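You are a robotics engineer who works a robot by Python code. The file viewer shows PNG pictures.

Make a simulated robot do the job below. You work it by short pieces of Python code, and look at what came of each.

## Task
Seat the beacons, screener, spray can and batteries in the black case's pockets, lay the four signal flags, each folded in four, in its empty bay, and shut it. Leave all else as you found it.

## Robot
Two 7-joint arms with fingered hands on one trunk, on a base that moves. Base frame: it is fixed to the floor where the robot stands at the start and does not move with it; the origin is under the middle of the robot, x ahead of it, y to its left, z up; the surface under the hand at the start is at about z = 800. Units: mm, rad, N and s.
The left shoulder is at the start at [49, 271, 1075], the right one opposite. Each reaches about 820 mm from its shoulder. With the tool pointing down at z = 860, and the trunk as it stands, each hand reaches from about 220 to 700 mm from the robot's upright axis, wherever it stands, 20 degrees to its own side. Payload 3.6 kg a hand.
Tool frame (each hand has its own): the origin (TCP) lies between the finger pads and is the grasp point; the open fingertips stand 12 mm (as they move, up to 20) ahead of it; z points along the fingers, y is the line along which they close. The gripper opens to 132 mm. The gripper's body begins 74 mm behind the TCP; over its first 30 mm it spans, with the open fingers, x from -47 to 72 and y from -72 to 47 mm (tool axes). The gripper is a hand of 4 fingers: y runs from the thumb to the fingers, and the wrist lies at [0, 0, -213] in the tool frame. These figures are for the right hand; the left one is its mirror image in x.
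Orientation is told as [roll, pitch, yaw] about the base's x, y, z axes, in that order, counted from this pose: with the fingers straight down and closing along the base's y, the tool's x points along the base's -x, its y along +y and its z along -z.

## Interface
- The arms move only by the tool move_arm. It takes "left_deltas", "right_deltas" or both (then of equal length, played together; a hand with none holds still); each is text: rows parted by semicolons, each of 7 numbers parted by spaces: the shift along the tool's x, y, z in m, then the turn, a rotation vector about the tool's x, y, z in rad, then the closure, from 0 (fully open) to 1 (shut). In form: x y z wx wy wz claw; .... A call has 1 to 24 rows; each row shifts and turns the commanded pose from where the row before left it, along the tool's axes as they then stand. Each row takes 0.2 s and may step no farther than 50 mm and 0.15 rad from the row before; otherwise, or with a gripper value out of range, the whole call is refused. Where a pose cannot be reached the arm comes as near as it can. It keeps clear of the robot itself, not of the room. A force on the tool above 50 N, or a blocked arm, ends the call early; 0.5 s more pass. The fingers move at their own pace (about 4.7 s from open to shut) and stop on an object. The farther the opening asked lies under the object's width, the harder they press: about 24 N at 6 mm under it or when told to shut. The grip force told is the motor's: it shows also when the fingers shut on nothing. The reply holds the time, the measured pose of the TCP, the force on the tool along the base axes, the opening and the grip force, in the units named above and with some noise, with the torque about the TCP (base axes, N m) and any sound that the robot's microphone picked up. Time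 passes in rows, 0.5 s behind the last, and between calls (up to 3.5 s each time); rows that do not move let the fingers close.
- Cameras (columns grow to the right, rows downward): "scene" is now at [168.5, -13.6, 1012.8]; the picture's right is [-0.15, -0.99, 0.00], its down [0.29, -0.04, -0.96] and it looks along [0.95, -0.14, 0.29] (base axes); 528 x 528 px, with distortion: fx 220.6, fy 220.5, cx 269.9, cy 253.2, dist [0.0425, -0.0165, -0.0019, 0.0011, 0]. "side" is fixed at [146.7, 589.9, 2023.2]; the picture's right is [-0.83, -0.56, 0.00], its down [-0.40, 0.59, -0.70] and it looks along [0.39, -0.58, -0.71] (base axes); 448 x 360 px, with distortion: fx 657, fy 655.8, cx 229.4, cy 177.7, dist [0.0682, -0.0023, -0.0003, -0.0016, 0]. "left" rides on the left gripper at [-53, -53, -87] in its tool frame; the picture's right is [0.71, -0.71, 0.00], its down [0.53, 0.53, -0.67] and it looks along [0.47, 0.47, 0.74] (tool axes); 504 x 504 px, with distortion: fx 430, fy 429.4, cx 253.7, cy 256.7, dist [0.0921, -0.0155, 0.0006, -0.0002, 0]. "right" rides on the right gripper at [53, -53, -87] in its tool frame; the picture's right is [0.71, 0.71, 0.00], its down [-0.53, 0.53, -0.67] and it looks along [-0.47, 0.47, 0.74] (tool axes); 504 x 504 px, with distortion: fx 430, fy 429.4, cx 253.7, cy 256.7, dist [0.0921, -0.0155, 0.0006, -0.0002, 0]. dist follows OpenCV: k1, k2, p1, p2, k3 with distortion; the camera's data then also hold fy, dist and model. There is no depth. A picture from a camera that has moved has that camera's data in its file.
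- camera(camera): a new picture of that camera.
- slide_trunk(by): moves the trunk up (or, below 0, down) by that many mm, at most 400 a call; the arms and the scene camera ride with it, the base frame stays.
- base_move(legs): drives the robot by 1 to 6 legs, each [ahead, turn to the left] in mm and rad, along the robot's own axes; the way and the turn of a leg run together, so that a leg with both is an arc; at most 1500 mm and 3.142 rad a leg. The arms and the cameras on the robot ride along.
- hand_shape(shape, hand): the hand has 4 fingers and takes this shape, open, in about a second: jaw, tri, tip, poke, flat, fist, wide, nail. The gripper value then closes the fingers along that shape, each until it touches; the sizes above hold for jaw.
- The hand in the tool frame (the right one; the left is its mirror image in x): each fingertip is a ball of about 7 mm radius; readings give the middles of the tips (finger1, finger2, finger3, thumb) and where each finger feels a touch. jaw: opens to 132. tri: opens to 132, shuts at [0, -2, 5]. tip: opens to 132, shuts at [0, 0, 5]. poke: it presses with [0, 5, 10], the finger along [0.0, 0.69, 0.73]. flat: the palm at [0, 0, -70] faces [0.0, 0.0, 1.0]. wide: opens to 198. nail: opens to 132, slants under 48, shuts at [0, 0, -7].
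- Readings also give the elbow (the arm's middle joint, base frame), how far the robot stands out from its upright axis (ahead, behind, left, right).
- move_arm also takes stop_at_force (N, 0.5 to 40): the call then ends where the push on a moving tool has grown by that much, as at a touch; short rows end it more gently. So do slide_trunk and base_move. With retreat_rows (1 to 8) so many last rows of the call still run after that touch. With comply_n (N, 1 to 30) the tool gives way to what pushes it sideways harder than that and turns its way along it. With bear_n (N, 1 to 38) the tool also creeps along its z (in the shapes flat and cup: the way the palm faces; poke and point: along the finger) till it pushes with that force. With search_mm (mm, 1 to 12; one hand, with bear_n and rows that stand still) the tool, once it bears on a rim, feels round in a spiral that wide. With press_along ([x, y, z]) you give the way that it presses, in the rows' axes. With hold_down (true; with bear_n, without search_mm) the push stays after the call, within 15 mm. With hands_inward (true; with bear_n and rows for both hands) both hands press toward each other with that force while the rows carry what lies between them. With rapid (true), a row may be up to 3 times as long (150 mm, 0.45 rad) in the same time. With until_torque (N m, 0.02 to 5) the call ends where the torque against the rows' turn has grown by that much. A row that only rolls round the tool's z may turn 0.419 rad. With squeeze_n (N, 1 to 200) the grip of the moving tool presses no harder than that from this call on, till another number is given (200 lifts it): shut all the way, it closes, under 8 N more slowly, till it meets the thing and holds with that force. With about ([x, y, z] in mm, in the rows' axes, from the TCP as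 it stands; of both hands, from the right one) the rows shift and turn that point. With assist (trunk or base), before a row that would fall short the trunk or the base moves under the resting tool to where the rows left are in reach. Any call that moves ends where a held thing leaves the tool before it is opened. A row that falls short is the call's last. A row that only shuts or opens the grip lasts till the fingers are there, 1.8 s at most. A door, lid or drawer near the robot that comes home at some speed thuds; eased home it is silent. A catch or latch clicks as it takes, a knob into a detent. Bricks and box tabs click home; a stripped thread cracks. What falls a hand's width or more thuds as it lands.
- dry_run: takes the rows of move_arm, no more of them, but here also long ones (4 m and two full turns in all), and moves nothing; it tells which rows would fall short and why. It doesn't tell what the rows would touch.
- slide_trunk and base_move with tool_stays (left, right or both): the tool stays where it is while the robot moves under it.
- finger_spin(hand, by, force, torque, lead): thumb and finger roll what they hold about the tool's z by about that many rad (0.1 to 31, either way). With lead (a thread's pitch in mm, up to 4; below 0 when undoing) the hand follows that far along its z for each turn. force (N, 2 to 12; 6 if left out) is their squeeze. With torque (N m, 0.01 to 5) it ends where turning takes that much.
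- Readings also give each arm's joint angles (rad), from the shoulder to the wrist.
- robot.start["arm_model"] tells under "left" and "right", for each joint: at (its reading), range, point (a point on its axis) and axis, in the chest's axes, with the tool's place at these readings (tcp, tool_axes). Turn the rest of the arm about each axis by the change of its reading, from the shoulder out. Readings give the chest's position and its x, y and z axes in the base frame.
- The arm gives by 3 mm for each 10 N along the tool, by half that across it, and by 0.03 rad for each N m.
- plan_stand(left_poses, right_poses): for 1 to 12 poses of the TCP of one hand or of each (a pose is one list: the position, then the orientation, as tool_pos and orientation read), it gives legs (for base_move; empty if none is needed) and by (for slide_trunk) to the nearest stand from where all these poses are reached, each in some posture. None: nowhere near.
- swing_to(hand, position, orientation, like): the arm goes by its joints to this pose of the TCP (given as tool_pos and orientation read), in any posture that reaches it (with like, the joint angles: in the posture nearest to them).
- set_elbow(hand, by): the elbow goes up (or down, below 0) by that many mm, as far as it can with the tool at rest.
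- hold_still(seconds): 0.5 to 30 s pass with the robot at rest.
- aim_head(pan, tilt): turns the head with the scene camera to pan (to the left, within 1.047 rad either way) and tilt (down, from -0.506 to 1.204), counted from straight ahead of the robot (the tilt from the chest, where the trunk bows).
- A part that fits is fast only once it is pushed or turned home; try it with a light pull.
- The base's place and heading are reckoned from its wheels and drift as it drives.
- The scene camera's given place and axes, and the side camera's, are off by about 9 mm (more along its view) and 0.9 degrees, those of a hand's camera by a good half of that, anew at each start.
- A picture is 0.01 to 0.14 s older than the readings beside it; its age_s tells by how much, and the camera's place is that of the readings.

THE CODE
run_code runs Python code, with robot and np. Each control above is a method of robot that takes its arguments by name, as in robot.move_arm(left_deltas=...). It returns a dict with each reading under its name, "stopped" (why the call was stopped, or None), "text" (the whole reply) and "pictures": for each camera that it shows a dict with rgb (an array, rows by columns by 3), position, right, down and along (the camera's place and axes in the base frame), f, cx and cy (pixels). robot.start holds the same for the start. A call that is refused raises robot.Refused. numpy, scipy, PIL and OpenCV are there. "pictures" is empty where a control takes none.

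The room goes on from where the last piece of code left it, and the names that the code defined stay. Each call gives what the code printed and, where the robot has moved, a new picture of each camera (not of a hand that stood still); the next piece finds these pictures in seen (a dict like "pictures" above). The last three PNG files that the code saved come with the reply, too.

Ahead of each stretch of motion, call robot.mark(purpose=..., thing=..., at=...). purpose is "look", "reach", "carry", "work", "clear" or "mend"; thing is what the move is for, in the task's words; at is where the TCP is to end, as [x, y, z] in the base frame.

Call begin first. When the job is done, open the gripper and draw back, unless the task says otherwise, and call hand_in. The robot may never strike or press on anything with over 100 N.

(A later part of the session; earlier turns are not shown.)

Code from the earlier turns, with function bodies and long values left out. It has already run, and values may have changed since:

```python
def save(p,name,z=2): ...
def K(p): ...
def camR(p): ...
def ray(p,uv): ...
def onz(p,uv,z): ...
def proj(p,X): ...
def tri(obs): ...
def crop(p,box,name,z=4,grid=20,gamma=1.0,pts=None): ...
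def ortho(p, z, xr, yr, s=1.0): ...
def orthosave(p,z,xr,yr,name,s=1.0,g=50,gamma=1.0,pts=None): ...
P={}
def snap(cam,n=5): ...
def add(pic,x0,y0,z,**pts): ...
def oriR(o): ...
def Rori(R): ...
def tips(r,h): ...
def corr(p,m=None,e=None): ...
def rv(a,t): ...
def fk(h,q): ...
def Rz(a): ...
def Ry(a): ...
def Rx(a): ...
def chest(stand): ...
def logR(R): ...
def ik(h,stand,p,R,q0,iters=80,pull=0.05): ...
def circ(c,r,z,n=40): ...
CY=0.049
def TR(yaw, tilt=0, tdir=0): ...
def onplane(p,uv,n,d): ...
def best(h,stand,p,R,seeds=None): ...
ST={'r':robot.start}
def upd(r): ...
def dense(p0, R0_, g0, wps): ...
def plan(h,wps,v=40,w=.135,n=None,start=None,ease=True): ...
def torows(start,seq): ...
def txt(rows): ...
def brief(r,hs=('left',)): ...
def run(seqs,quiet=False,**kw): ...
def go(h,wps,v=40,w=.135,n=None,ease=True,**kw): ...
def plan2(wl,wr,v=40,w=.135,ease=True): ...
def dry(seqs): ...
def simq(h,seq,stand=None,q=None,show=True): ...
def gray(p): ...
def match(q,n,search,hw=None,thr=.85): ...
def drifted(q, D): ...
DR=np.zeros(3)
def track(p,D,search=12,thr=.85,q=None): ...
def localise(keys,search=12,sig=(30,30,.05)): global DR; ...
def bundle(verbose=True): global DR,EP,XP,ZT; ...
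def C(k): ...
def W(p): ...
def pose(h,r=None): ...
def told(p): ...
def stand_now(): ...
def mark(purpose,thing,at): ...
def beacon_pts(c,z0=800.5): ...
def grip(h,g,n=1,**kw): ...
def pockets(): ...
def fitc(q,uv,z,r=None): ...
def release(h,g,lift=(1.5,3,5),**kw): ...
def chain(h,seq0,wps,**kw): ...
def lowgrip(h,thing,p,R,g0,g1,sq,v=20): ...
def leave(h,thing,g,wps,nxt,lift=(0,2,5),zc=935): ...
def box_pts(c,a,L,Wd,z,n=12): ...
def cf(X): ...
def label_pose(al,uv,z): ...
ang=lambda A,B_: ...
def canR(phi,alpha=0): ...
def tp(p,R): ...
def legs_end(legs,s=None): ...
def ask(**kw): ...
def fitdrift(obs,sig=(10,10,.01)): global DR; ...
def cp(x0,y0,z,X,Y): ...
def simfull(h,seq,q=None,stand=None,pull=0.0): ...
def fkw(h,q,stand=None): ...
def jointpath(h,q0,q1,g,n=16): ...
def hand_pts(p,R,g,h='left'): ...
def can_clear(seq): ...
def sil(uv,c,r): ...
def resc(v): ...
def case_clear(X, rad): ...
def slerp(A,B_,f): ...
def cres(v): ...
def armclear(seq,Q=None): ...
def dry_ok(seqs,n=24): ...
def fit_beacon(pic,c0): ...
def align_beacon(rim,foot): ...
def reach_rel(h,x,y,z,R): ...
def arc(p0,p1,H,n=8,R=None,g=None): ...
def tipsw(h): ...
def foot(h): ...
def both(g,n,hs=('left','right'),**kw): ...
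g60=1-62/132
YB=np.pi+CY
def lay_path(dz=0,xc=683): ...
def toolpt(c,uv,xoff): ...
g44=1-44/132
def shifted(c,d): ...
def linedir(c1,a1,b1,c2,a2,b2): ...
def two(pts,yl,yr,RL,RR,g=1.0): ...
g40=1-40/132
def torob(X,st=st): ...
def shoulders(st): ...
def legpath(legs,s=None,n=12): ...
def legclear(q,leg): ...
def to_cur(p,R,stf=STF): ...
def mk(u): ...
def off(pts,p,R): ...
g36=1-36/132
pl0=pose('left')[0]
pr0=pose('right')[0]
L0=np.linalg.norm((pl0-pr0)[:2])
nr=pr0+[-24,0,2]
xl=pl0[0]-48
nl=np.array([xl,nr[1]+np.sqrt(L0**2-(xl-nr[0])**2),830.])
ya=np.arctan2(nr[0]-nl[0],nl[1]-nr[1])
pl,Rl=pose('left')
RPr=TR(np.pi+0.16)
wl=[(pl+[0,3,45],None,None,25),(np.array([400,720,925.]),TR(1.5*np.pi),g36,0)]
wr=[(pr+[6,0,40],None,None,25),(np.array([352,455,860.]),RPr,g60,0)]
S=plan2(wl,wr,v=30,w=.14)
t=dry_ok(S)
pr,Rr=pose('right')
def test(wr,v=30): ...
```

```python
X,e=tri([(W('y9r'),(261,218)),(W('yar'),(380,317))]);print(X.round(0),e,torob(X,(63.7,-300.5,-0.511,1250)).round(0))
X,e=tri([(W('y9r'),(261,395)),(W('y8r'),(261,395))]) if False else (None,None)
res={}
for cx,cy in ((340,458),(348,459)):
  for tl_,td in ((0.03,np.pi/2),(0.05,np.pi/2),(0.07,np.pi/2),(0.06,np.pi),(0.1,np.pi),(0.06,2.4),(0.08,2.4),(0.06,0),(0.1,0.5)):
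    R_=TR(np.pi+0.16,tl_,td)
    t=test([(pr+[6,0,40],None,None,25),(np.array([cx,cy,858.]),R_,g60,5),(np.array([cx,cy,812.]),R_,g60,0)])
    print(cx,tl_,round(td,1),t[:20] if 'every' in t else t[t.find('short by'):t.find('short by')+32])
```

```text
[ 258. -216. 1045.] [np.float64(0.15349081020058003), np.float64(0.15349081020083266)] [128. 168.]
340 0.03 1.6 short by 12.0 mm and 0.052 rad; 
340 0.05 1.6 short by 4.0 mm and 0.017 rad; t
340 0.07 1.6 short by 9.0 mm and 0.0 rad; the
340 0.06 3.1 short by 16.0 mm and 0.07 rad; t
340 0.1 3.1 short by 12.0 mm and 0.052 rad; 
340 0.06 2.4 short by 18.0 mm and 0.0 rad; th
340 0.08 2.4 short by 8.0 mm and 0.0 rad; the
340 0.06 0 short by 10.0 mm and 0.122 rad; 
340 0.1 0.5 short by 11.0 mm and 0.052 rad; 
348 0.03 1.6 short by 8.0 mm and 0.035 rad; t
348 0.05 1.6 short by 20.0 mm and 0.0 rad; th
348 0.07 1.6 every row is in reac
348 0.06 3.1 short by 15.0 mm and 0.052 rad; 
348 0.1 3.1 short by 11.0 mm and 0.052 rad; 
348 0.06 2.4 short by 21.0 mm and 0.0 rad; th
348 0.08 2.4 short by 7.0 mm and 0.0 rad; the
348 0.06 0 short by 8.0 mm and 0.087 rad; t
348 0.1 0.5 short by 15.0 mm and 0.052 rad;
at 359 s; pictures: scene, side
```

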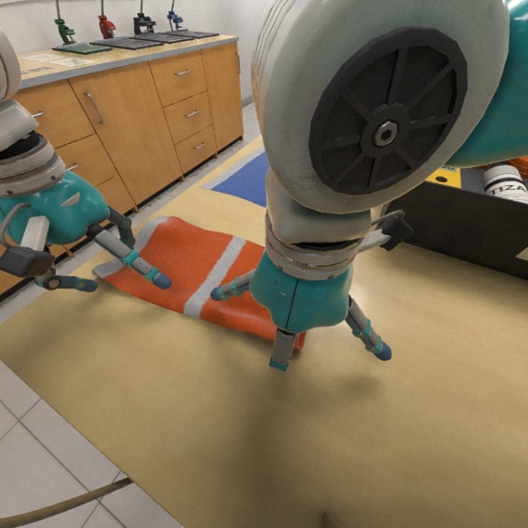

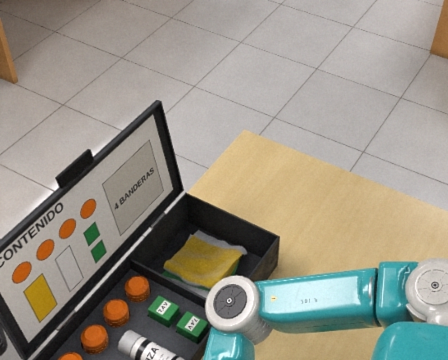

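```python
YBr=np.pi+CY
Rt=TR(YBr,0.34,np.pi/2);Rt2=TR(YBr,0.25,np.pi/2)
wr=[(pr+[6,0,40],None,None,25),(np.array([343,416,858.]),RPr,g60,5),(np.array([343,416,812.]),RPr,g60,0),(np.array([358,405,965.]),RPr,1,50),(np.array([520,250,1050.]),TR(YBr,0.25,1.2),1,80),(np.array([680,60,1050.]),Rt,1,10),(np.array([680,36,1018.]),Rt,1.0,15),(np.array([682,-30,962.]),Rt,1.0,30),(np.array([684,-100,925.]),Rt,1.0,25),(np.array([686,-146,900.]),Rt2,1.0,0)]
s=plan('right',wr,v=30,w=.14);print(len(s),dry_ok({'right':s}))
Q,E,PT=simfull('right',s);print(Q[::6].round(2),E.max());print(PT[::6,3].round(0).tolist())
print(tipsw('right').round(0))
```

```text
45 every row is in reach
[[ 1.23  0.21 -1.57  1.81 -2.    1.4   2.04]
 [ 1.38  0.16 -1.53  1.71 -1.85  1.38  1.38]
 [ 1.46  0.04 -1.55  1.45 -1.75  1.31  0.43]
 [ 1.56  0.11 -1.46  1.53 -1.66  1.39  0.31]
 [ 1.57  0.63 -1.32  1.9  -1.62  1.39  0.25]
 [ 1.42  1.11 -1.2   1.89 -1.49  1.3  -0.21]
 [ 1.26  1.28 -1.14  1.48 -1.26  1.32 -0.85]
 [ 0.96  1.4  -1.15  1.32 -1.17  1.17 -1.28]] 0.00017723184459407873
[[466.0, 82.0, 1105.0], [461.0, 119.0, 1141.0], [438.0, 156.0, 1147.0], [465.0, 133.0, 1206.0], [511.0, -29.0, 1247.0], [480.0, -167.0, 1250.0], [452.0, -217.0, 1231.0], [418.0, -257.0, 1201.0]]
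[[327. 233. 831.]
 [283. 318. 820.]
 [296. 415. 833.]
 [340. 327. 820.]]
at 359 s; pictures: scene, side
```

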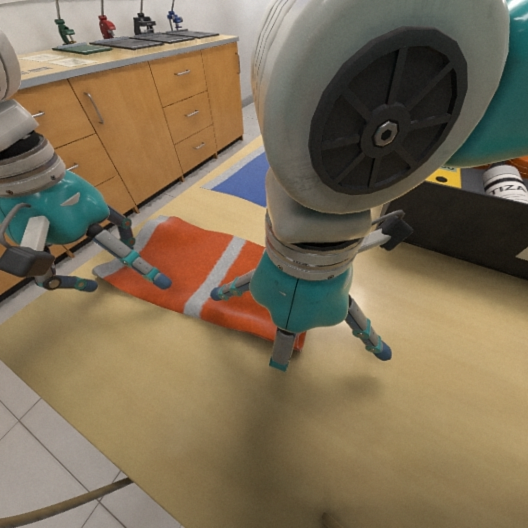

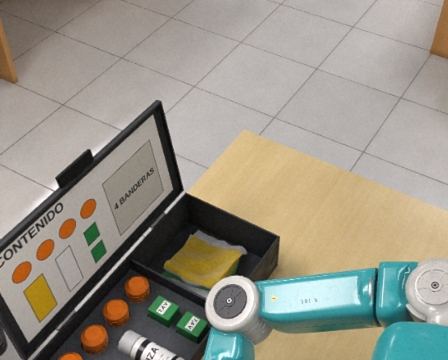

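```python
pl,Rl=pose('left');pr,Rr=pose('right')
pd=pr+[44,12,0];pd[2]=815
wl=[(pl+[0,3,45],None,None,25),(np.array([390,700,925.]),TR(1.5*np.pi),g36,0)]
wr=[(pr+[8,2,9],None,None,5),(pd+[0,0,14],None,None,6),(pd,None,None,0)]
S=plan2(wl,wr,v=30,w=.14);t=dry_ok(S);print(t)
mark('work','red signal flag',pd+[7,-45,-3])
r=run(S,quiet=True)
r=both(g44,3,hs=('right',),bear_n=3)
p,R=pose('right');dv=np.array([7.5,-45,0.])
r=run({'right':[(p+dv*f,R,g44) for f in (.08,.25,.45,.65,.85,.96,1)]},bear_n=3)
P['rj']=snap('scene',3);orthosave(W('rj'),808,(180,500),(200,620),'a.png',s=2.3,g=50)
```

```text
every row is in reach
right pos [356.7, 331.4, 812.5] ori [0.0, 0.0, 1.733] F [-0.2, -1.0, 2.7] w 44.8 gf 0.1 q [1.23, 0.225, -1.548, 1.667, -1.967, 1.354, 1.883]
   left_mean force : [0.25, -0.45, -0.52]
   right_mean force : [-0.19, -0.2, 0.98]
   right joints allow a turn about the tool's z of : [1.745, -4.887]
   stops so far : 1
[[[91.7, 0.1, -5.5], [0.2, 29.0, 4.6], [-92.7, 0.0, -7.5], [0.7, -27.9, 5.8]]]
right pos [362.7, 287.3, 812.8] ori [0.002, -0.003, 1.733] F [-0.6, 1.0, 3.5] w 44.4 gf 0.2 q [1.203, 0.361, -1.569, 1.827, -2.0, 1.347, 1.911]
   right joints allow a turn about the tool's z of : [1.745, -5.061]
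   stops so far : 1
at 365 s; pictures: scene, right, left, side, a.png
```

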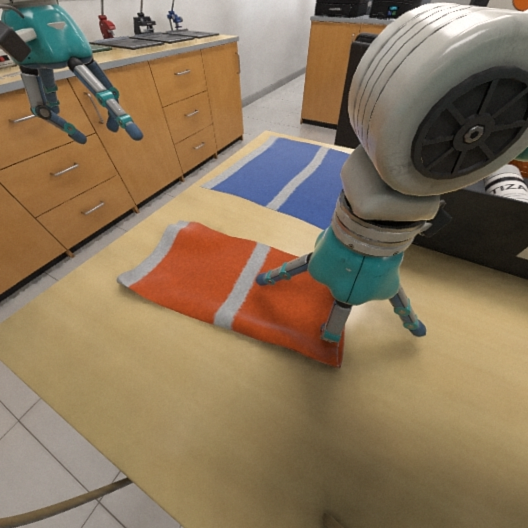

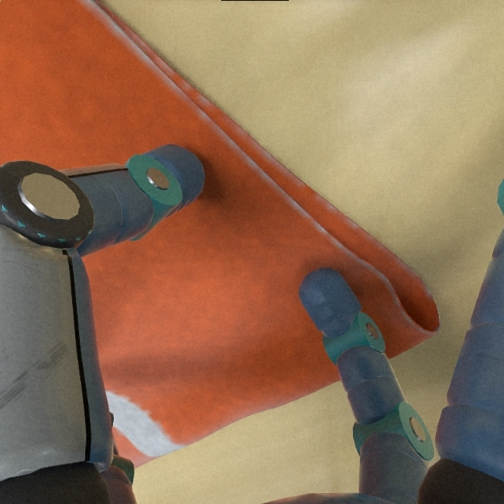

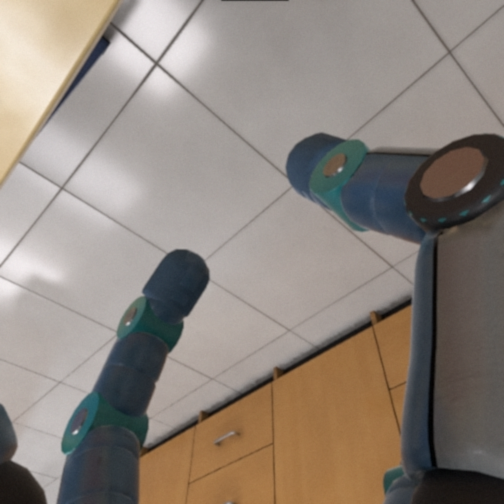

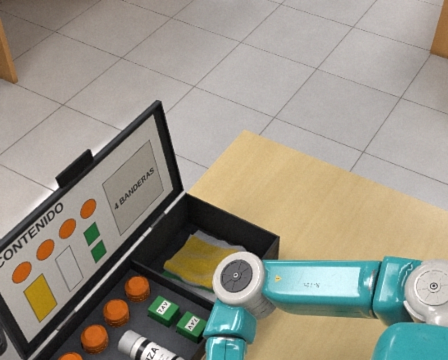

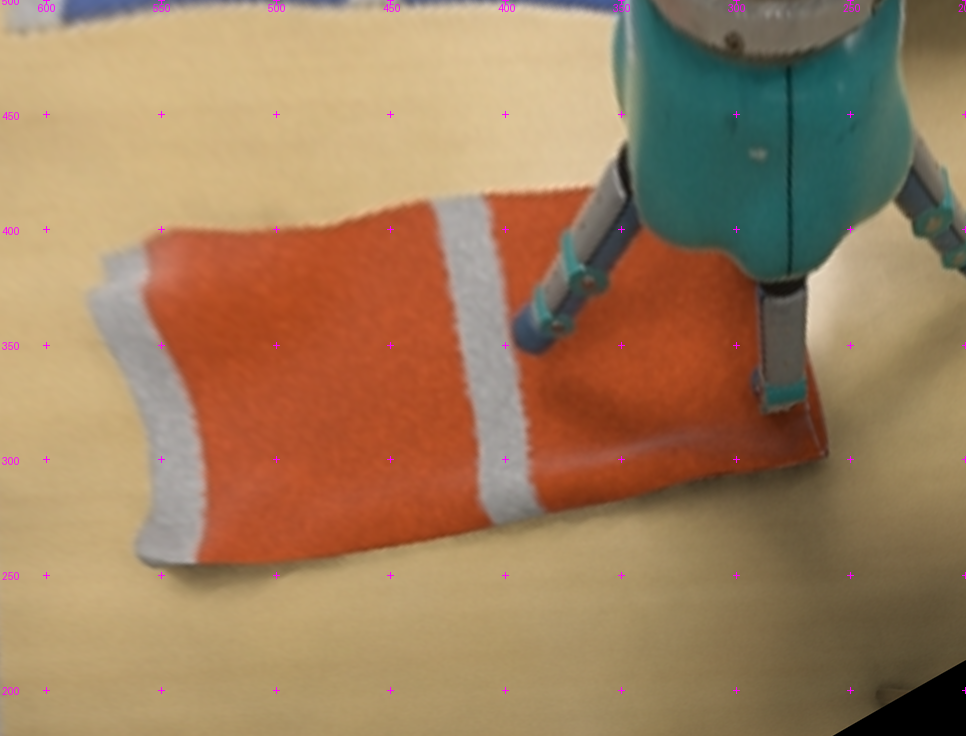

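```python
pr,Rr=pose('right');RPr=TR(np.pi+0.15)
wr=[(pr+[0,6,40],None,None,20),(np.array([343,418,858.]),RPr,g60,15),(np.array([343,418,819.]),RPr,g60,0)]
s=plan('right',wr,v=24,w=.14);t=dry_ok({'right':s});print(t)
if 'every row' in t:
    mark('reach','red signal flag',[343,418,812])
    r=run({'right':s},quiet=True)
    r=both(g60,4,hs=('right',),bear_n=7)
    mark('work','red signal flag',[346,416,882])
    r=both(1.0,3,hs=('right',),bear_n=7)
    P['rk']=snap('scene',2)
    pr,Rr=pose('right')
    r=go('right',[(pr+[3,-2,72],None,1.0,0)],v=14)
    P['rl']=snap('scene',2);save(P['rk'],'a.png');save(P['rl'],'b.png')
```

```text
every row is in reach
right pos [346.0, 412.7, 811.6] ori [0.003, 0.004, -2.998] F [0.3, -0.4, 7.4] w 62.3 gf 0.0 q [1.381, -0.033, -1.614, 1.299, -1.787, 1.246, 0.25]
   left_mean force : [0.36, -0.42, -0.33]
   right_mean force : [-0.1, -0.11, 2.52]
   right joints allow a turn about the tool's z of : [2.967, -3.142]
   stops so far : 1
[[[91.7, 0.1, -5.5], [0.4, 38.1, 5.5], [-94.3, 0.3, -7.2], [-0.4, -36.8, 4.1]]]
right pos [345.7, 413.2, 811.9] ori [0.005, 0.004, -2.998] F [-0.1, -0.7, 8.3] w 0.0 gf 23.7 q [1.381, -0.037, -1.614, 1.297, -1.787, 1.248, 0.25]
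   left_mean force : [0.36, -0.38, -0.34]
   right_mean force : [0.02, -0.05, 6.43]
   right joints allow a turn about the tool's z of : [2.967, -3.142]
   stops so far : 1
[[[85.1, 0.2, -0.5], [0.4, 8.8, 4.7], [-85.1, -0.3, -0.6], [-0.3, -3.1, 5.0]]]
right pos [348.9, 410.5, 881.2] ori [0.003, 0.002, -3.0] F [0.0, -0.1, -0.1] w 0.0 gf 24.1 q [1.492, 0.047, -1.515, 1.438, -1.707, 1.344, 0.295]
   right joints allow a turn about the tool's z of : [2.793, -3.316]
   stops so far : 1
at 375 s; pictures: scene, right, side, a.png, b.png
```

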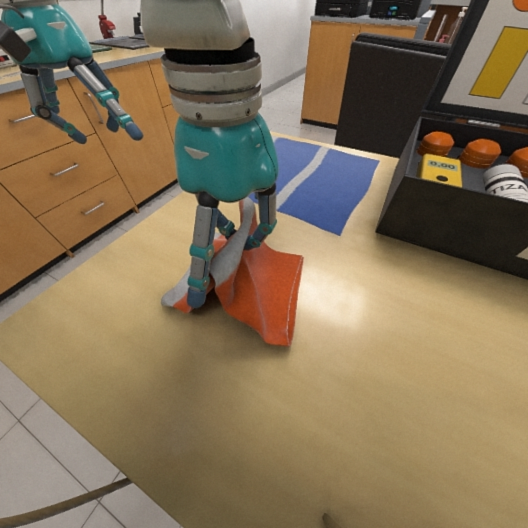

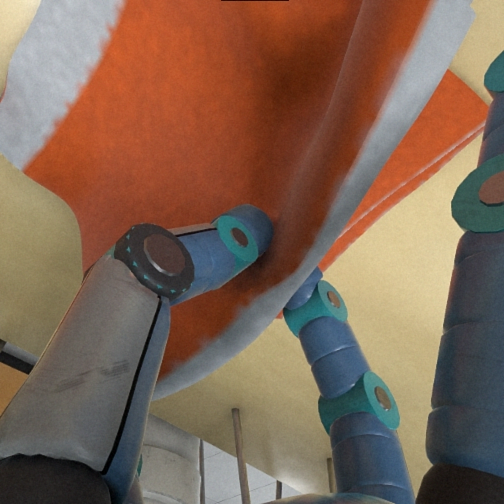

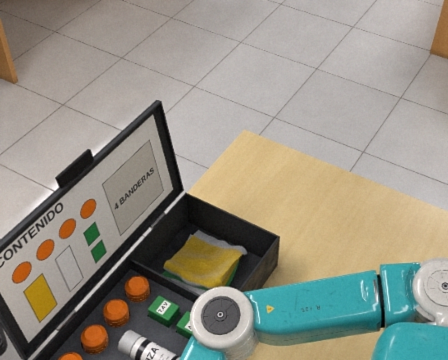

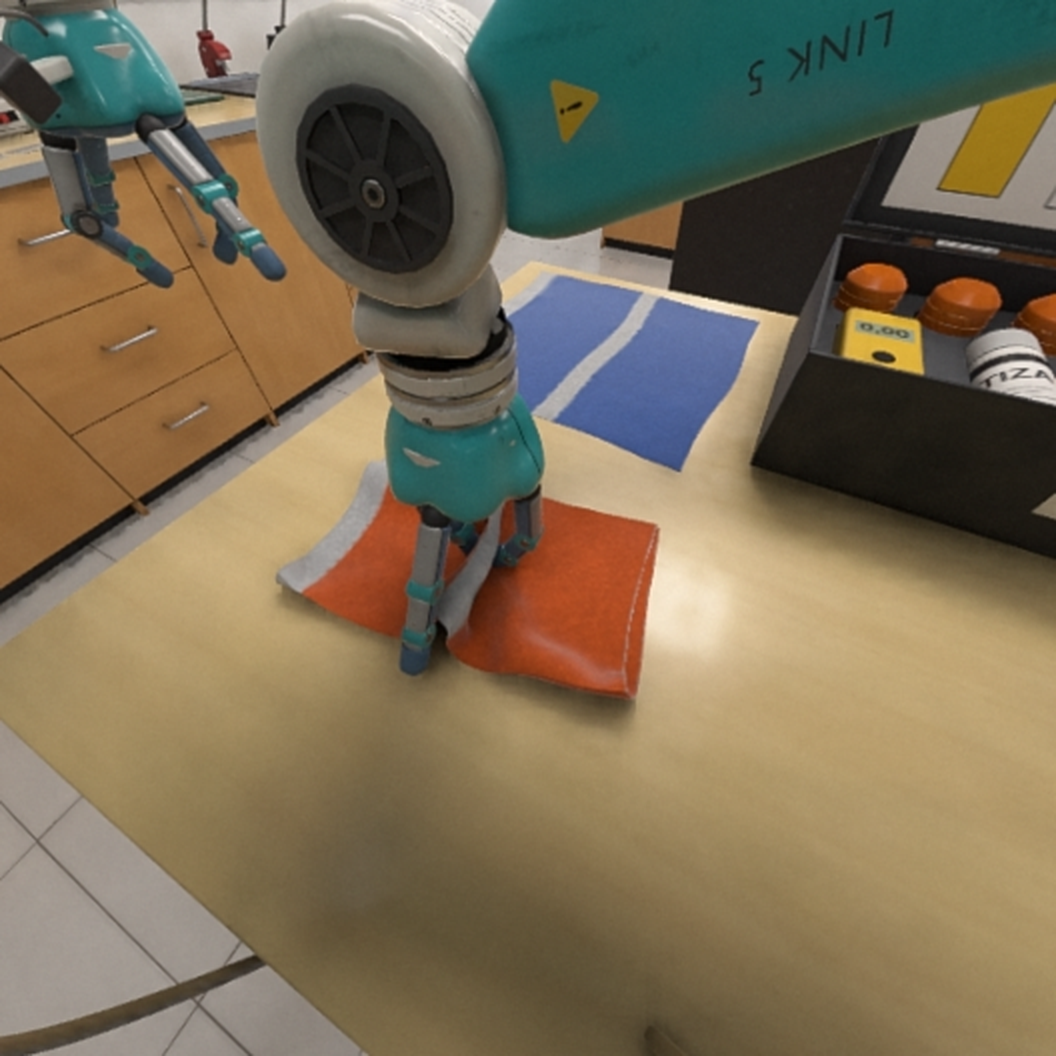

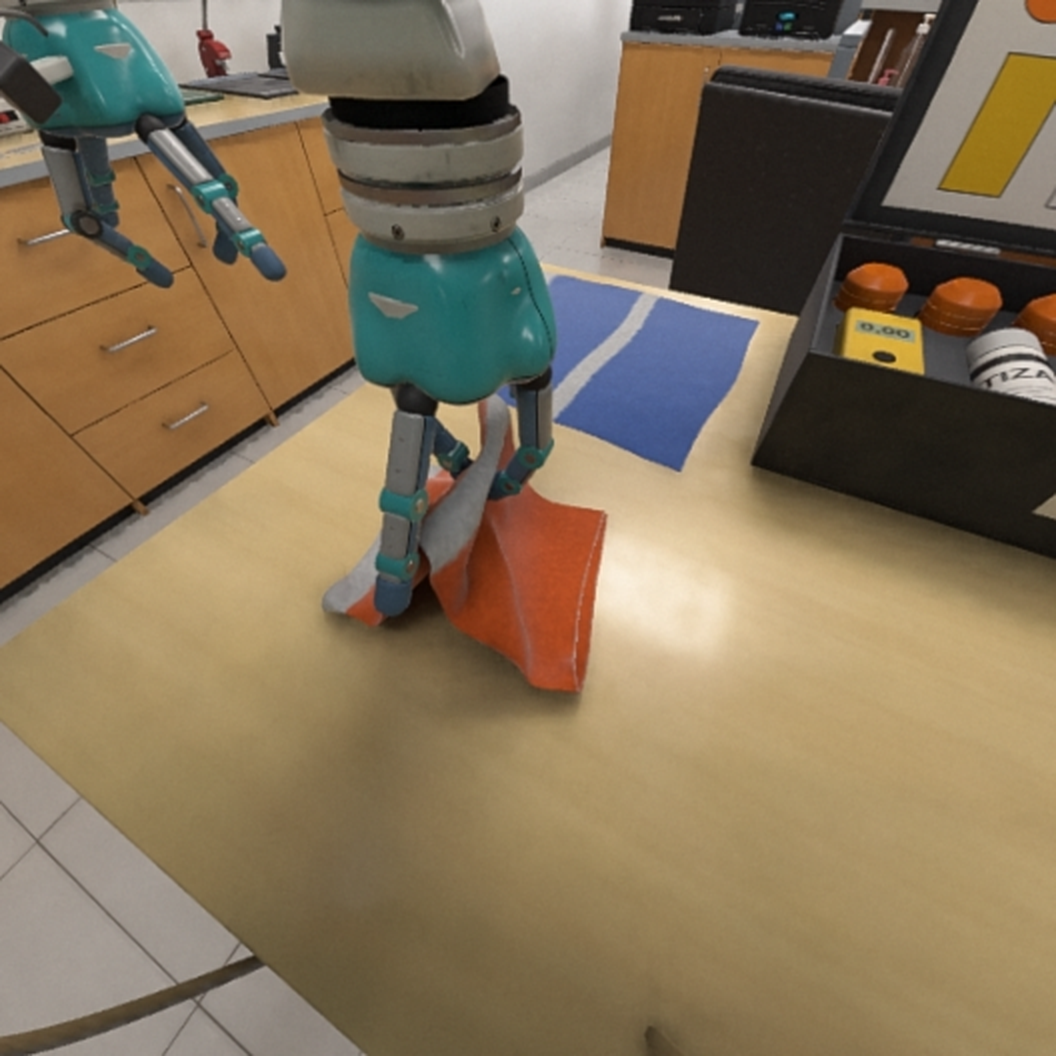

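```python
wr=[(np.array([362,400,975.]),None,1.0,50),(np.array([470,305,1058.]),TR(YBr+.05,0.2,1.0),1.0,80),(np.array([678,66,1056.]),Rt,1.0,0)]
s=plan('right',wr,v=24);t=dry_ok({'right':s});print(len(s),t)
if 'every row' in t:
    mark('carry','red signal flag',[686,-146,890])
    r=run({'right':s})
    r=upd(robot.aim_head(pan=-0.7,tilt=0.55))
    P['rm']=snap('scene',3);P['rmr']=snap('right',2);P['rms']=snap('side',3);save(P['rm'],'a.png')
    D0=DR.copy();tr=localise(['rm'],10);print(list(tr['rm'].keys()),D0,DR)
```

```text
26 every row is in reach
right pos [677.1, 58.1, 1056.9] ori [-0.335, 0.018, -3.103] F [0.3, 0.0, 0.0] w 0.0 gf 23.9 q [1.269, 1.225, -1.075, 1.45, -1.292, 1.398, -0.813]
   right joints allow a turn about the tool's z of : [3.84, -2.094]
   stops so far : 1
rm 19 med err [0.2  0.11] mean [0.   0.03]
drift [ 1.  -1.7] 0.0133
['LTR', 'LBR', 'LBL', 'LTL', 'bTL', 'yBL', 'yBR', 'cTL', 'cTR', 'cBL', 'cBR', 'c1', 'c2', 'c3', 'yTL', 'yTR', 'bTR', 'bBR', 'bluNR'] [1.631 1.389 0.009] [ 1.025 -1.714  0.013]
at 383 s; pictures: scene, right, side, a.png
```

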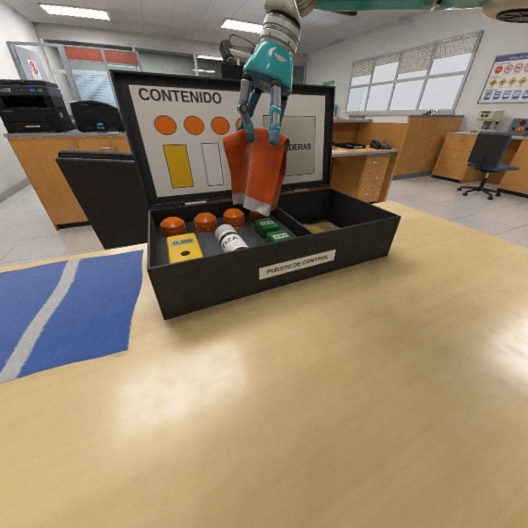

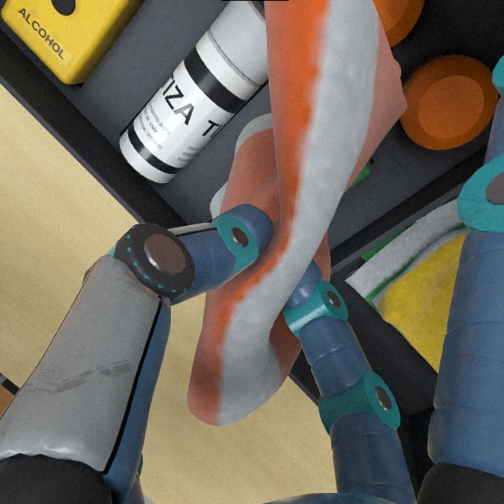

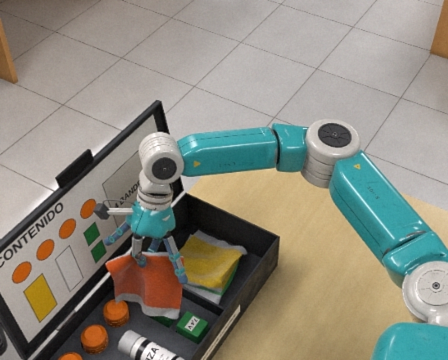

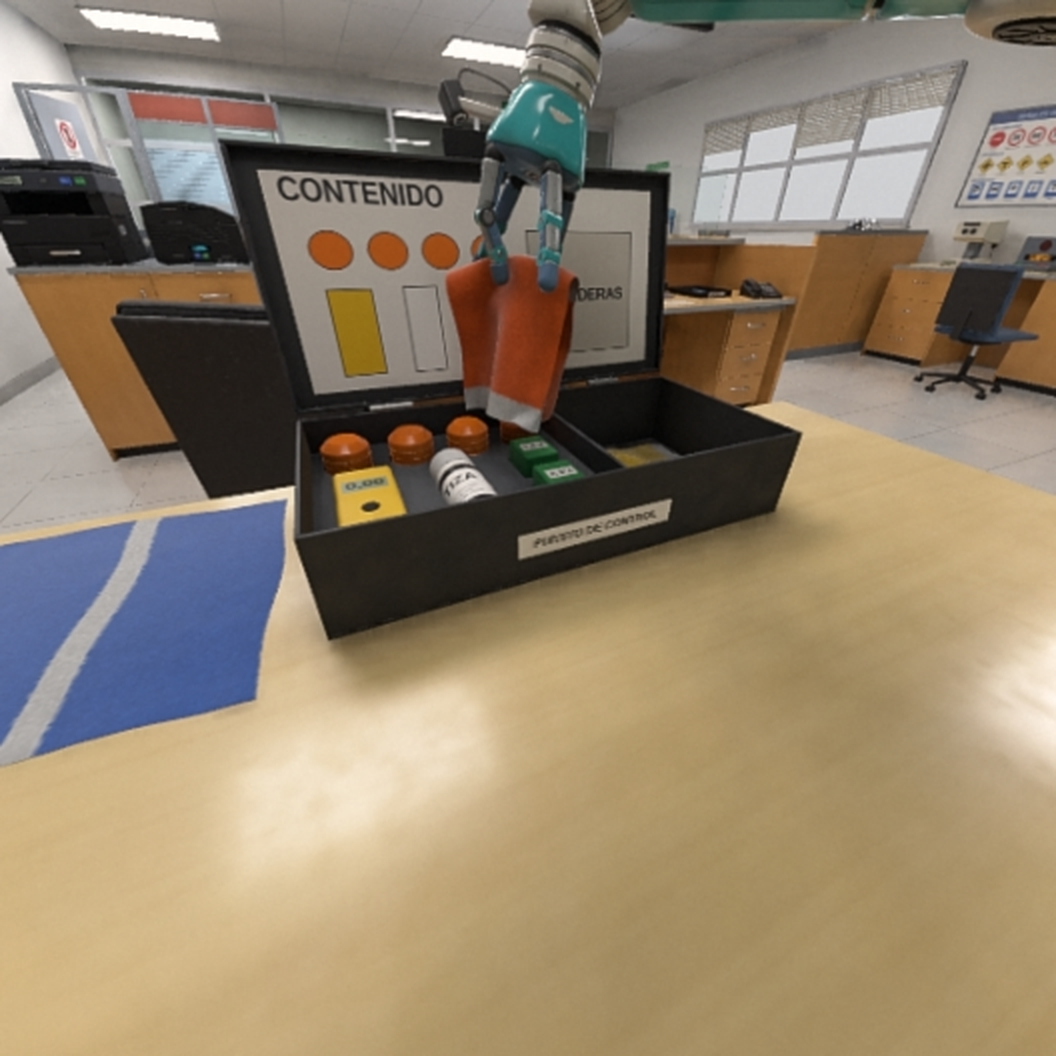

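```python
wr=[(np.array([680,52,1036.]),Rt,1.0,10),(np.array([680,30,1008.]),Rt,1.0,15),(np.array([682,-30,958.]),Rt,1.0,30),(np.array([684,-100,922.]),Rt,1.0,25),(np.array([686,-141,903.]),Rt2,1.0,0)]
s=plan('right',wr,v=14);t=dry_ok({'right':s});print(len(s),t)
r=run({'right':s})
P['rn']=snap('scene',2);P['rnr']=snap('right',2);P['rns']=snap('side',4);crop(P['rns'],(110,160,310,340),'a.png',z=5,grid=20,gamma=.8)
```

```text
21 every row is in reach
right pos [683.1, -148.3, 902.1] ori [-0.257, 0.014, -3.106] F [0.4, 0.0, 0.0] w 0.0 gf 23.8 q [0.885, 1.358, -1.112, 1.183, -1.239, 1.211, -1.381]
   right joints allow a turn about the tool's z of : [4.538, -1.571]
   stops so far : 1
at 388 s; pictures: scene, right, side, a.png
```

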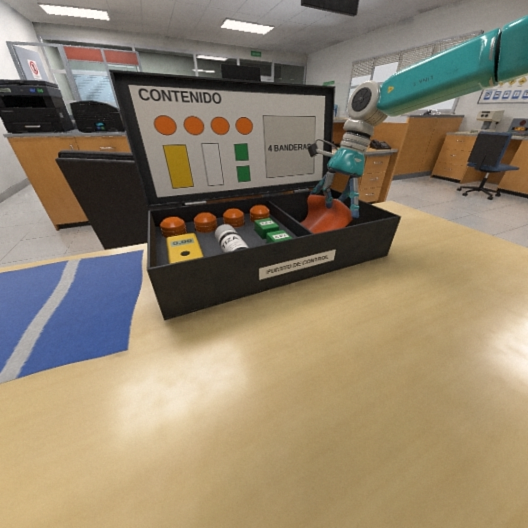

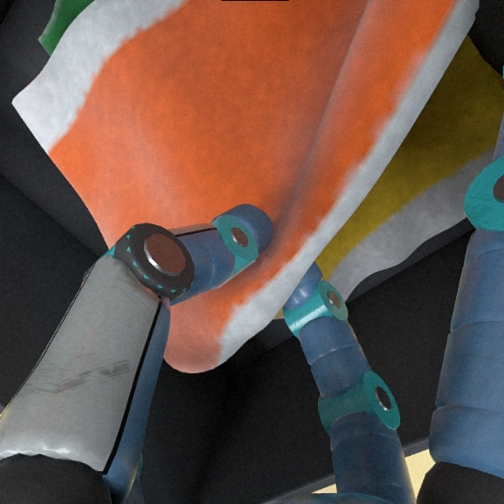

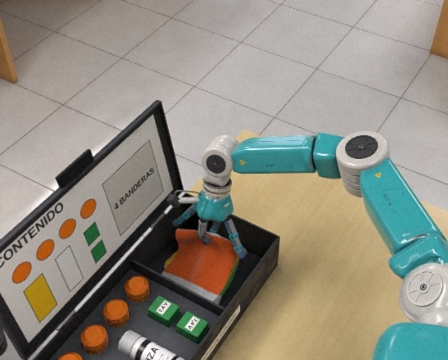

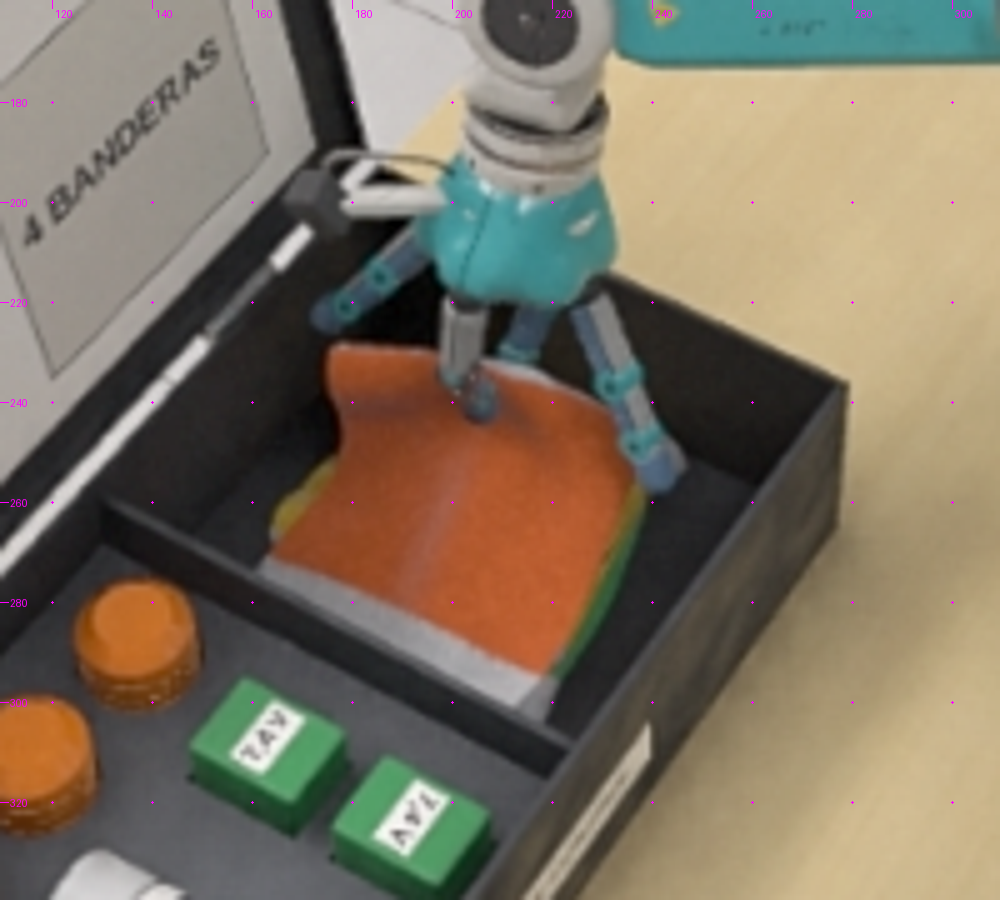

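```python
mark('carry','red signal flag',[687,-152,870])
r=go('right',[(np.array([687,-150,888.]),Rt2,1.0,8),(np.array([687,-152,868.]),Rt2,1.0,0)],v=10,stop_at_force=4)
if not r['stopped']:
    mark('clear','red signal flag',[686,-152,975])
    r=grip('right',g40,1)
    pr,Rr=pose('right')
    r=go('right',[(pr+[0,-1,50],None,None,10),(pr+[-4,0,112],None,None,0)],v=20)
P['ro']=snap('scene',2);P['ror']=snap('right',2);P['ros']=snap('side',4);crop(P['ros'],(110,160,310,340),'a.png',z=5,grid=20,gamma=.8);save(P['ror'],'b.png')
```

```text
right pos [683.6, -159.3, 868.1] ori [-0.25, 0.007, -3.105] F [0.0, 0.0, -0.2] w 0.0 gf 24.0 q [0.843, 1.304, -1.119, 1.096, -1.244, 1.178, -1.445]
   right joints allow a turn about the tool's z of : [4.538, -1.571]
   stops so far : 1
right pos [683.7, -159.3, 868.6] ori [-0.25, 0.009, -3.107] F [0.2, -0.2, 0.0] w 40.9 gf 0.1 q [0.843, 1.304, -1.119, 1.098, -1.244, 1.178, -1.443]
   left_mean force : [0.39, -0.39, -0.48]
   right_mean force : [0.05, -0.1, 0.02]
   right joints allow a turn about the tool's z of : [4.538, -1.571]
   stops so far : 1
tips [[96.0, -0.3, -9.6], [-0.2, 26.6, 5.0], [-95.0, 0.0, -7.9], [-0.6, -26.8, 4.4]]
right pos [679.6, -158.7, 979.9] ori [-0.25, 0.009, -3.107] F [0.1, 0.3, -0.6] w 40.6 gf 0.1 q [0.969, 1.466, -1.061, 1.25, -1.223, 1.36, -1.339]
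   right joints allow a turn about the tool's z of : [4.363, -1.571]
   stops so far : 1
at 393 s; pictures: scene, right, side, a.png, b.png
```

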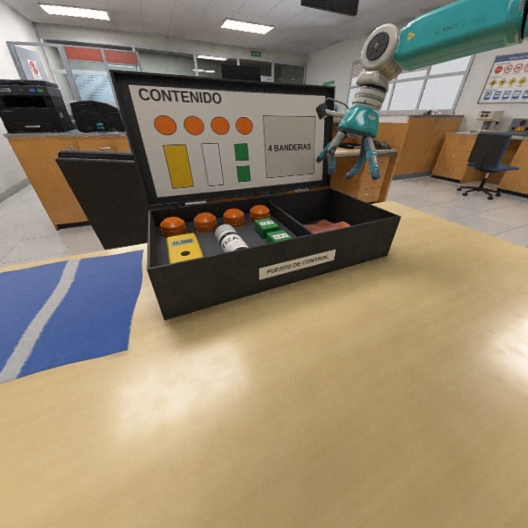

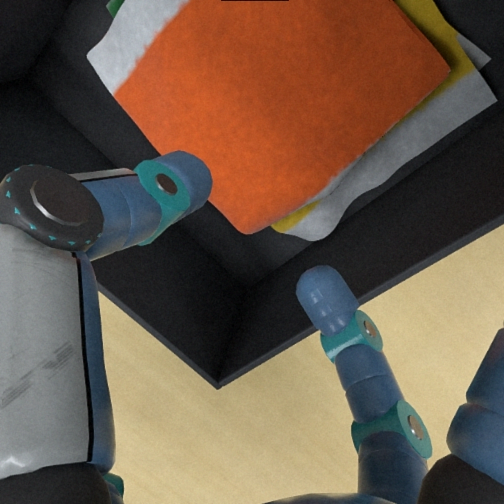

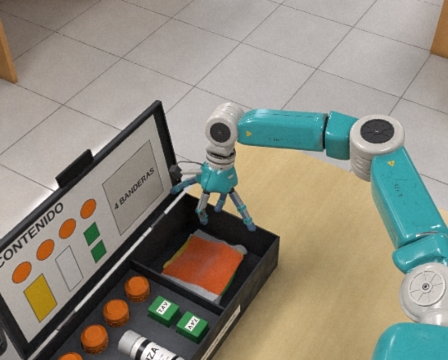

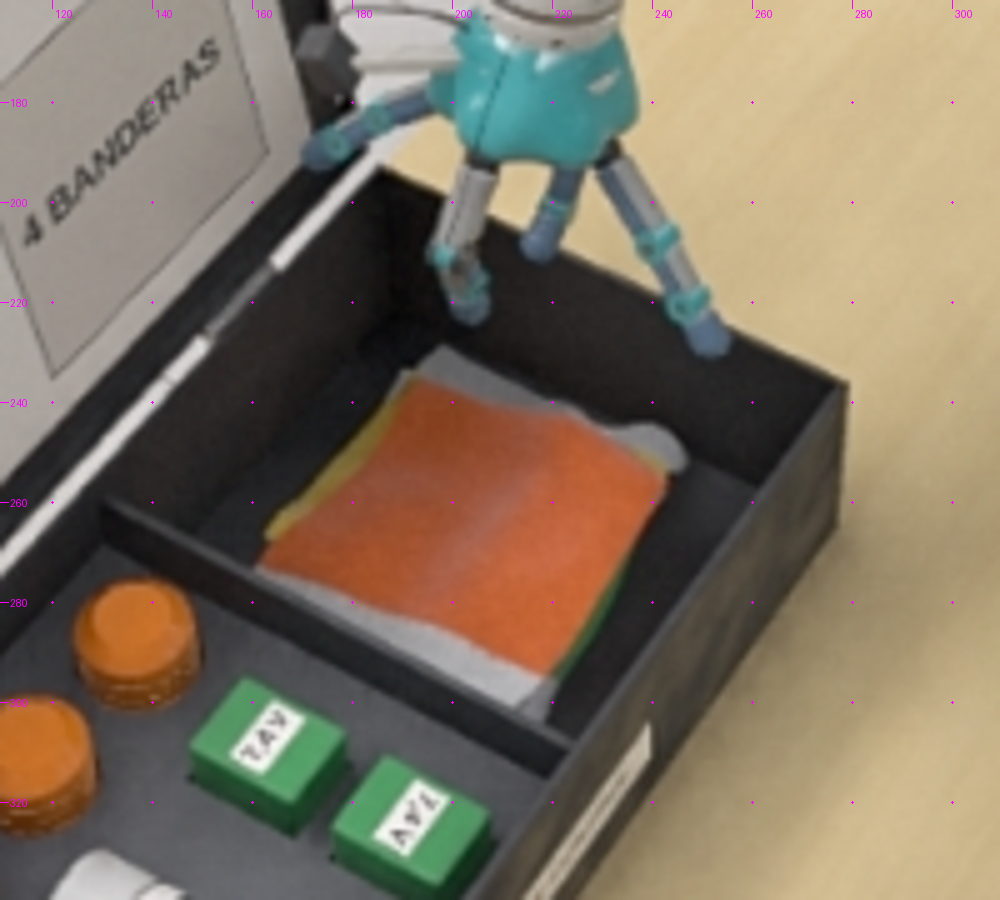

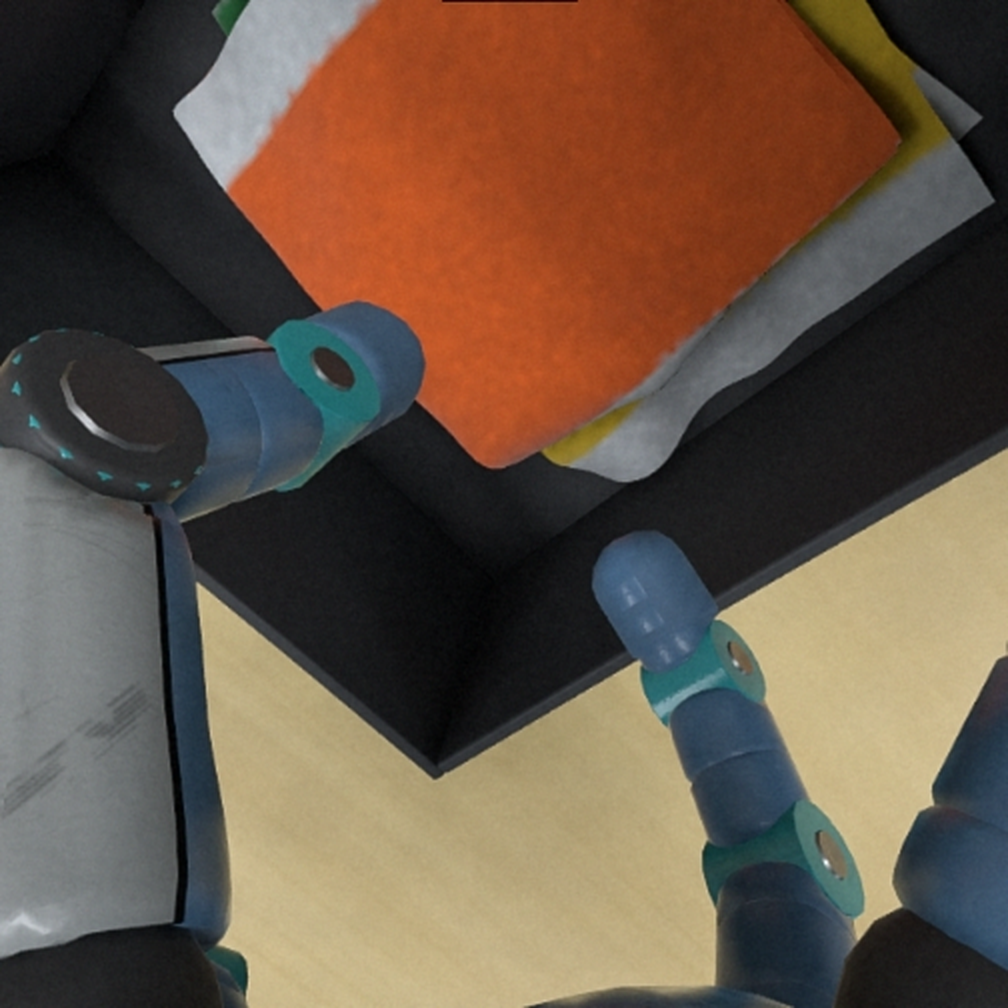

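```python
g34=1-34/132
RLb=TR(1.5*np.pi+0.02);RRb=TR(1.5*np.pi-0.05)
pr,Rr=pose('right');pl,Rl=pose('left')
wr=[(np.array([575,120,992.]),slerp(Rr,RRb,.55),g34,120),(np.array([503,340,975.]),RRb,g34,40),(np.array([503,350,885.]),RRb,g34,0)]
wl=[(np.array([470,630,920.]),RLb,g34,40),(np.array([498,598,885.]),RLb,g34,0)]
S=plan2(wl,wr,v=36,w=.14);t=dry_ok(S);print(len(S['left']),t)
def tippts(p,R): return p+np.array([[96,0,-8],[-96,0,-8],[70,0,-42],[-70,0,-42],[0,25,5],[0,-25,5],[0,48,-40],[0,-52,-40],[31,31,-78],[-31,31,-78],[31,-31,-78],[-31,-31,-78]])@R.T
print(np.min([case_clear(tippts(p,R),10) for p,R,g in chain('right',S['right'],[(np.array([514,350,812.]),RRb,g34,0)])],0))
Q,E,PT=simfull('right',S['right']);print(Q[-1].round(2),E.max(),PT[:,3,2].min())
if 'every row' in t:
    mark('reach','blue signal flag',[503,350,885])
    r=upd(robot.aim_head(pan=0.15,tilt=0.75))
    r=run(S)
    P['u0']=snap('scene',3);P['u0l']=snap('left',3);P['u0r']=snap('right',3);crop(P['u0l'],(0,0,504,504),'a.png',z=2,grid=50);crop(P['u0r'],(0,0,504,504),'b.png',z=2,grid=50)
```

```text
19 every row is in reach
[17.589 36.488]
[ 1.36  0.33 -1.36  1.35 -1.77  1.42 -1.48] 0.00014507525732465729 1147.0435844262875
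left pos [505.4, 592.6, 885.3] ori [0.003, -0.002, -1.566] F [0.2, -0.3, -0.3] w 34.6 gf 0.1 q [1.154, 0.717, -1.159, 1.319, 1.342, -1.457, 0.492]
right pos [507.9, 344.9, 882.6] ori [0.003, -0.003, -1.635] F [-0.3, -0.2, -0.2] w 33.2 gf 0.0 q [1.365, 0.318, -1.391, 1.316, -1.744, 1.4, -1.497]
   left joints allow a turn about the tool's z of : [3.491, -2.967]
   right joints allow a turn about the tool's z of : [4.887, -1.396]
   stops so far : 1
at 399 s; pictures: scene, right, left, side, a.png, b.png
```

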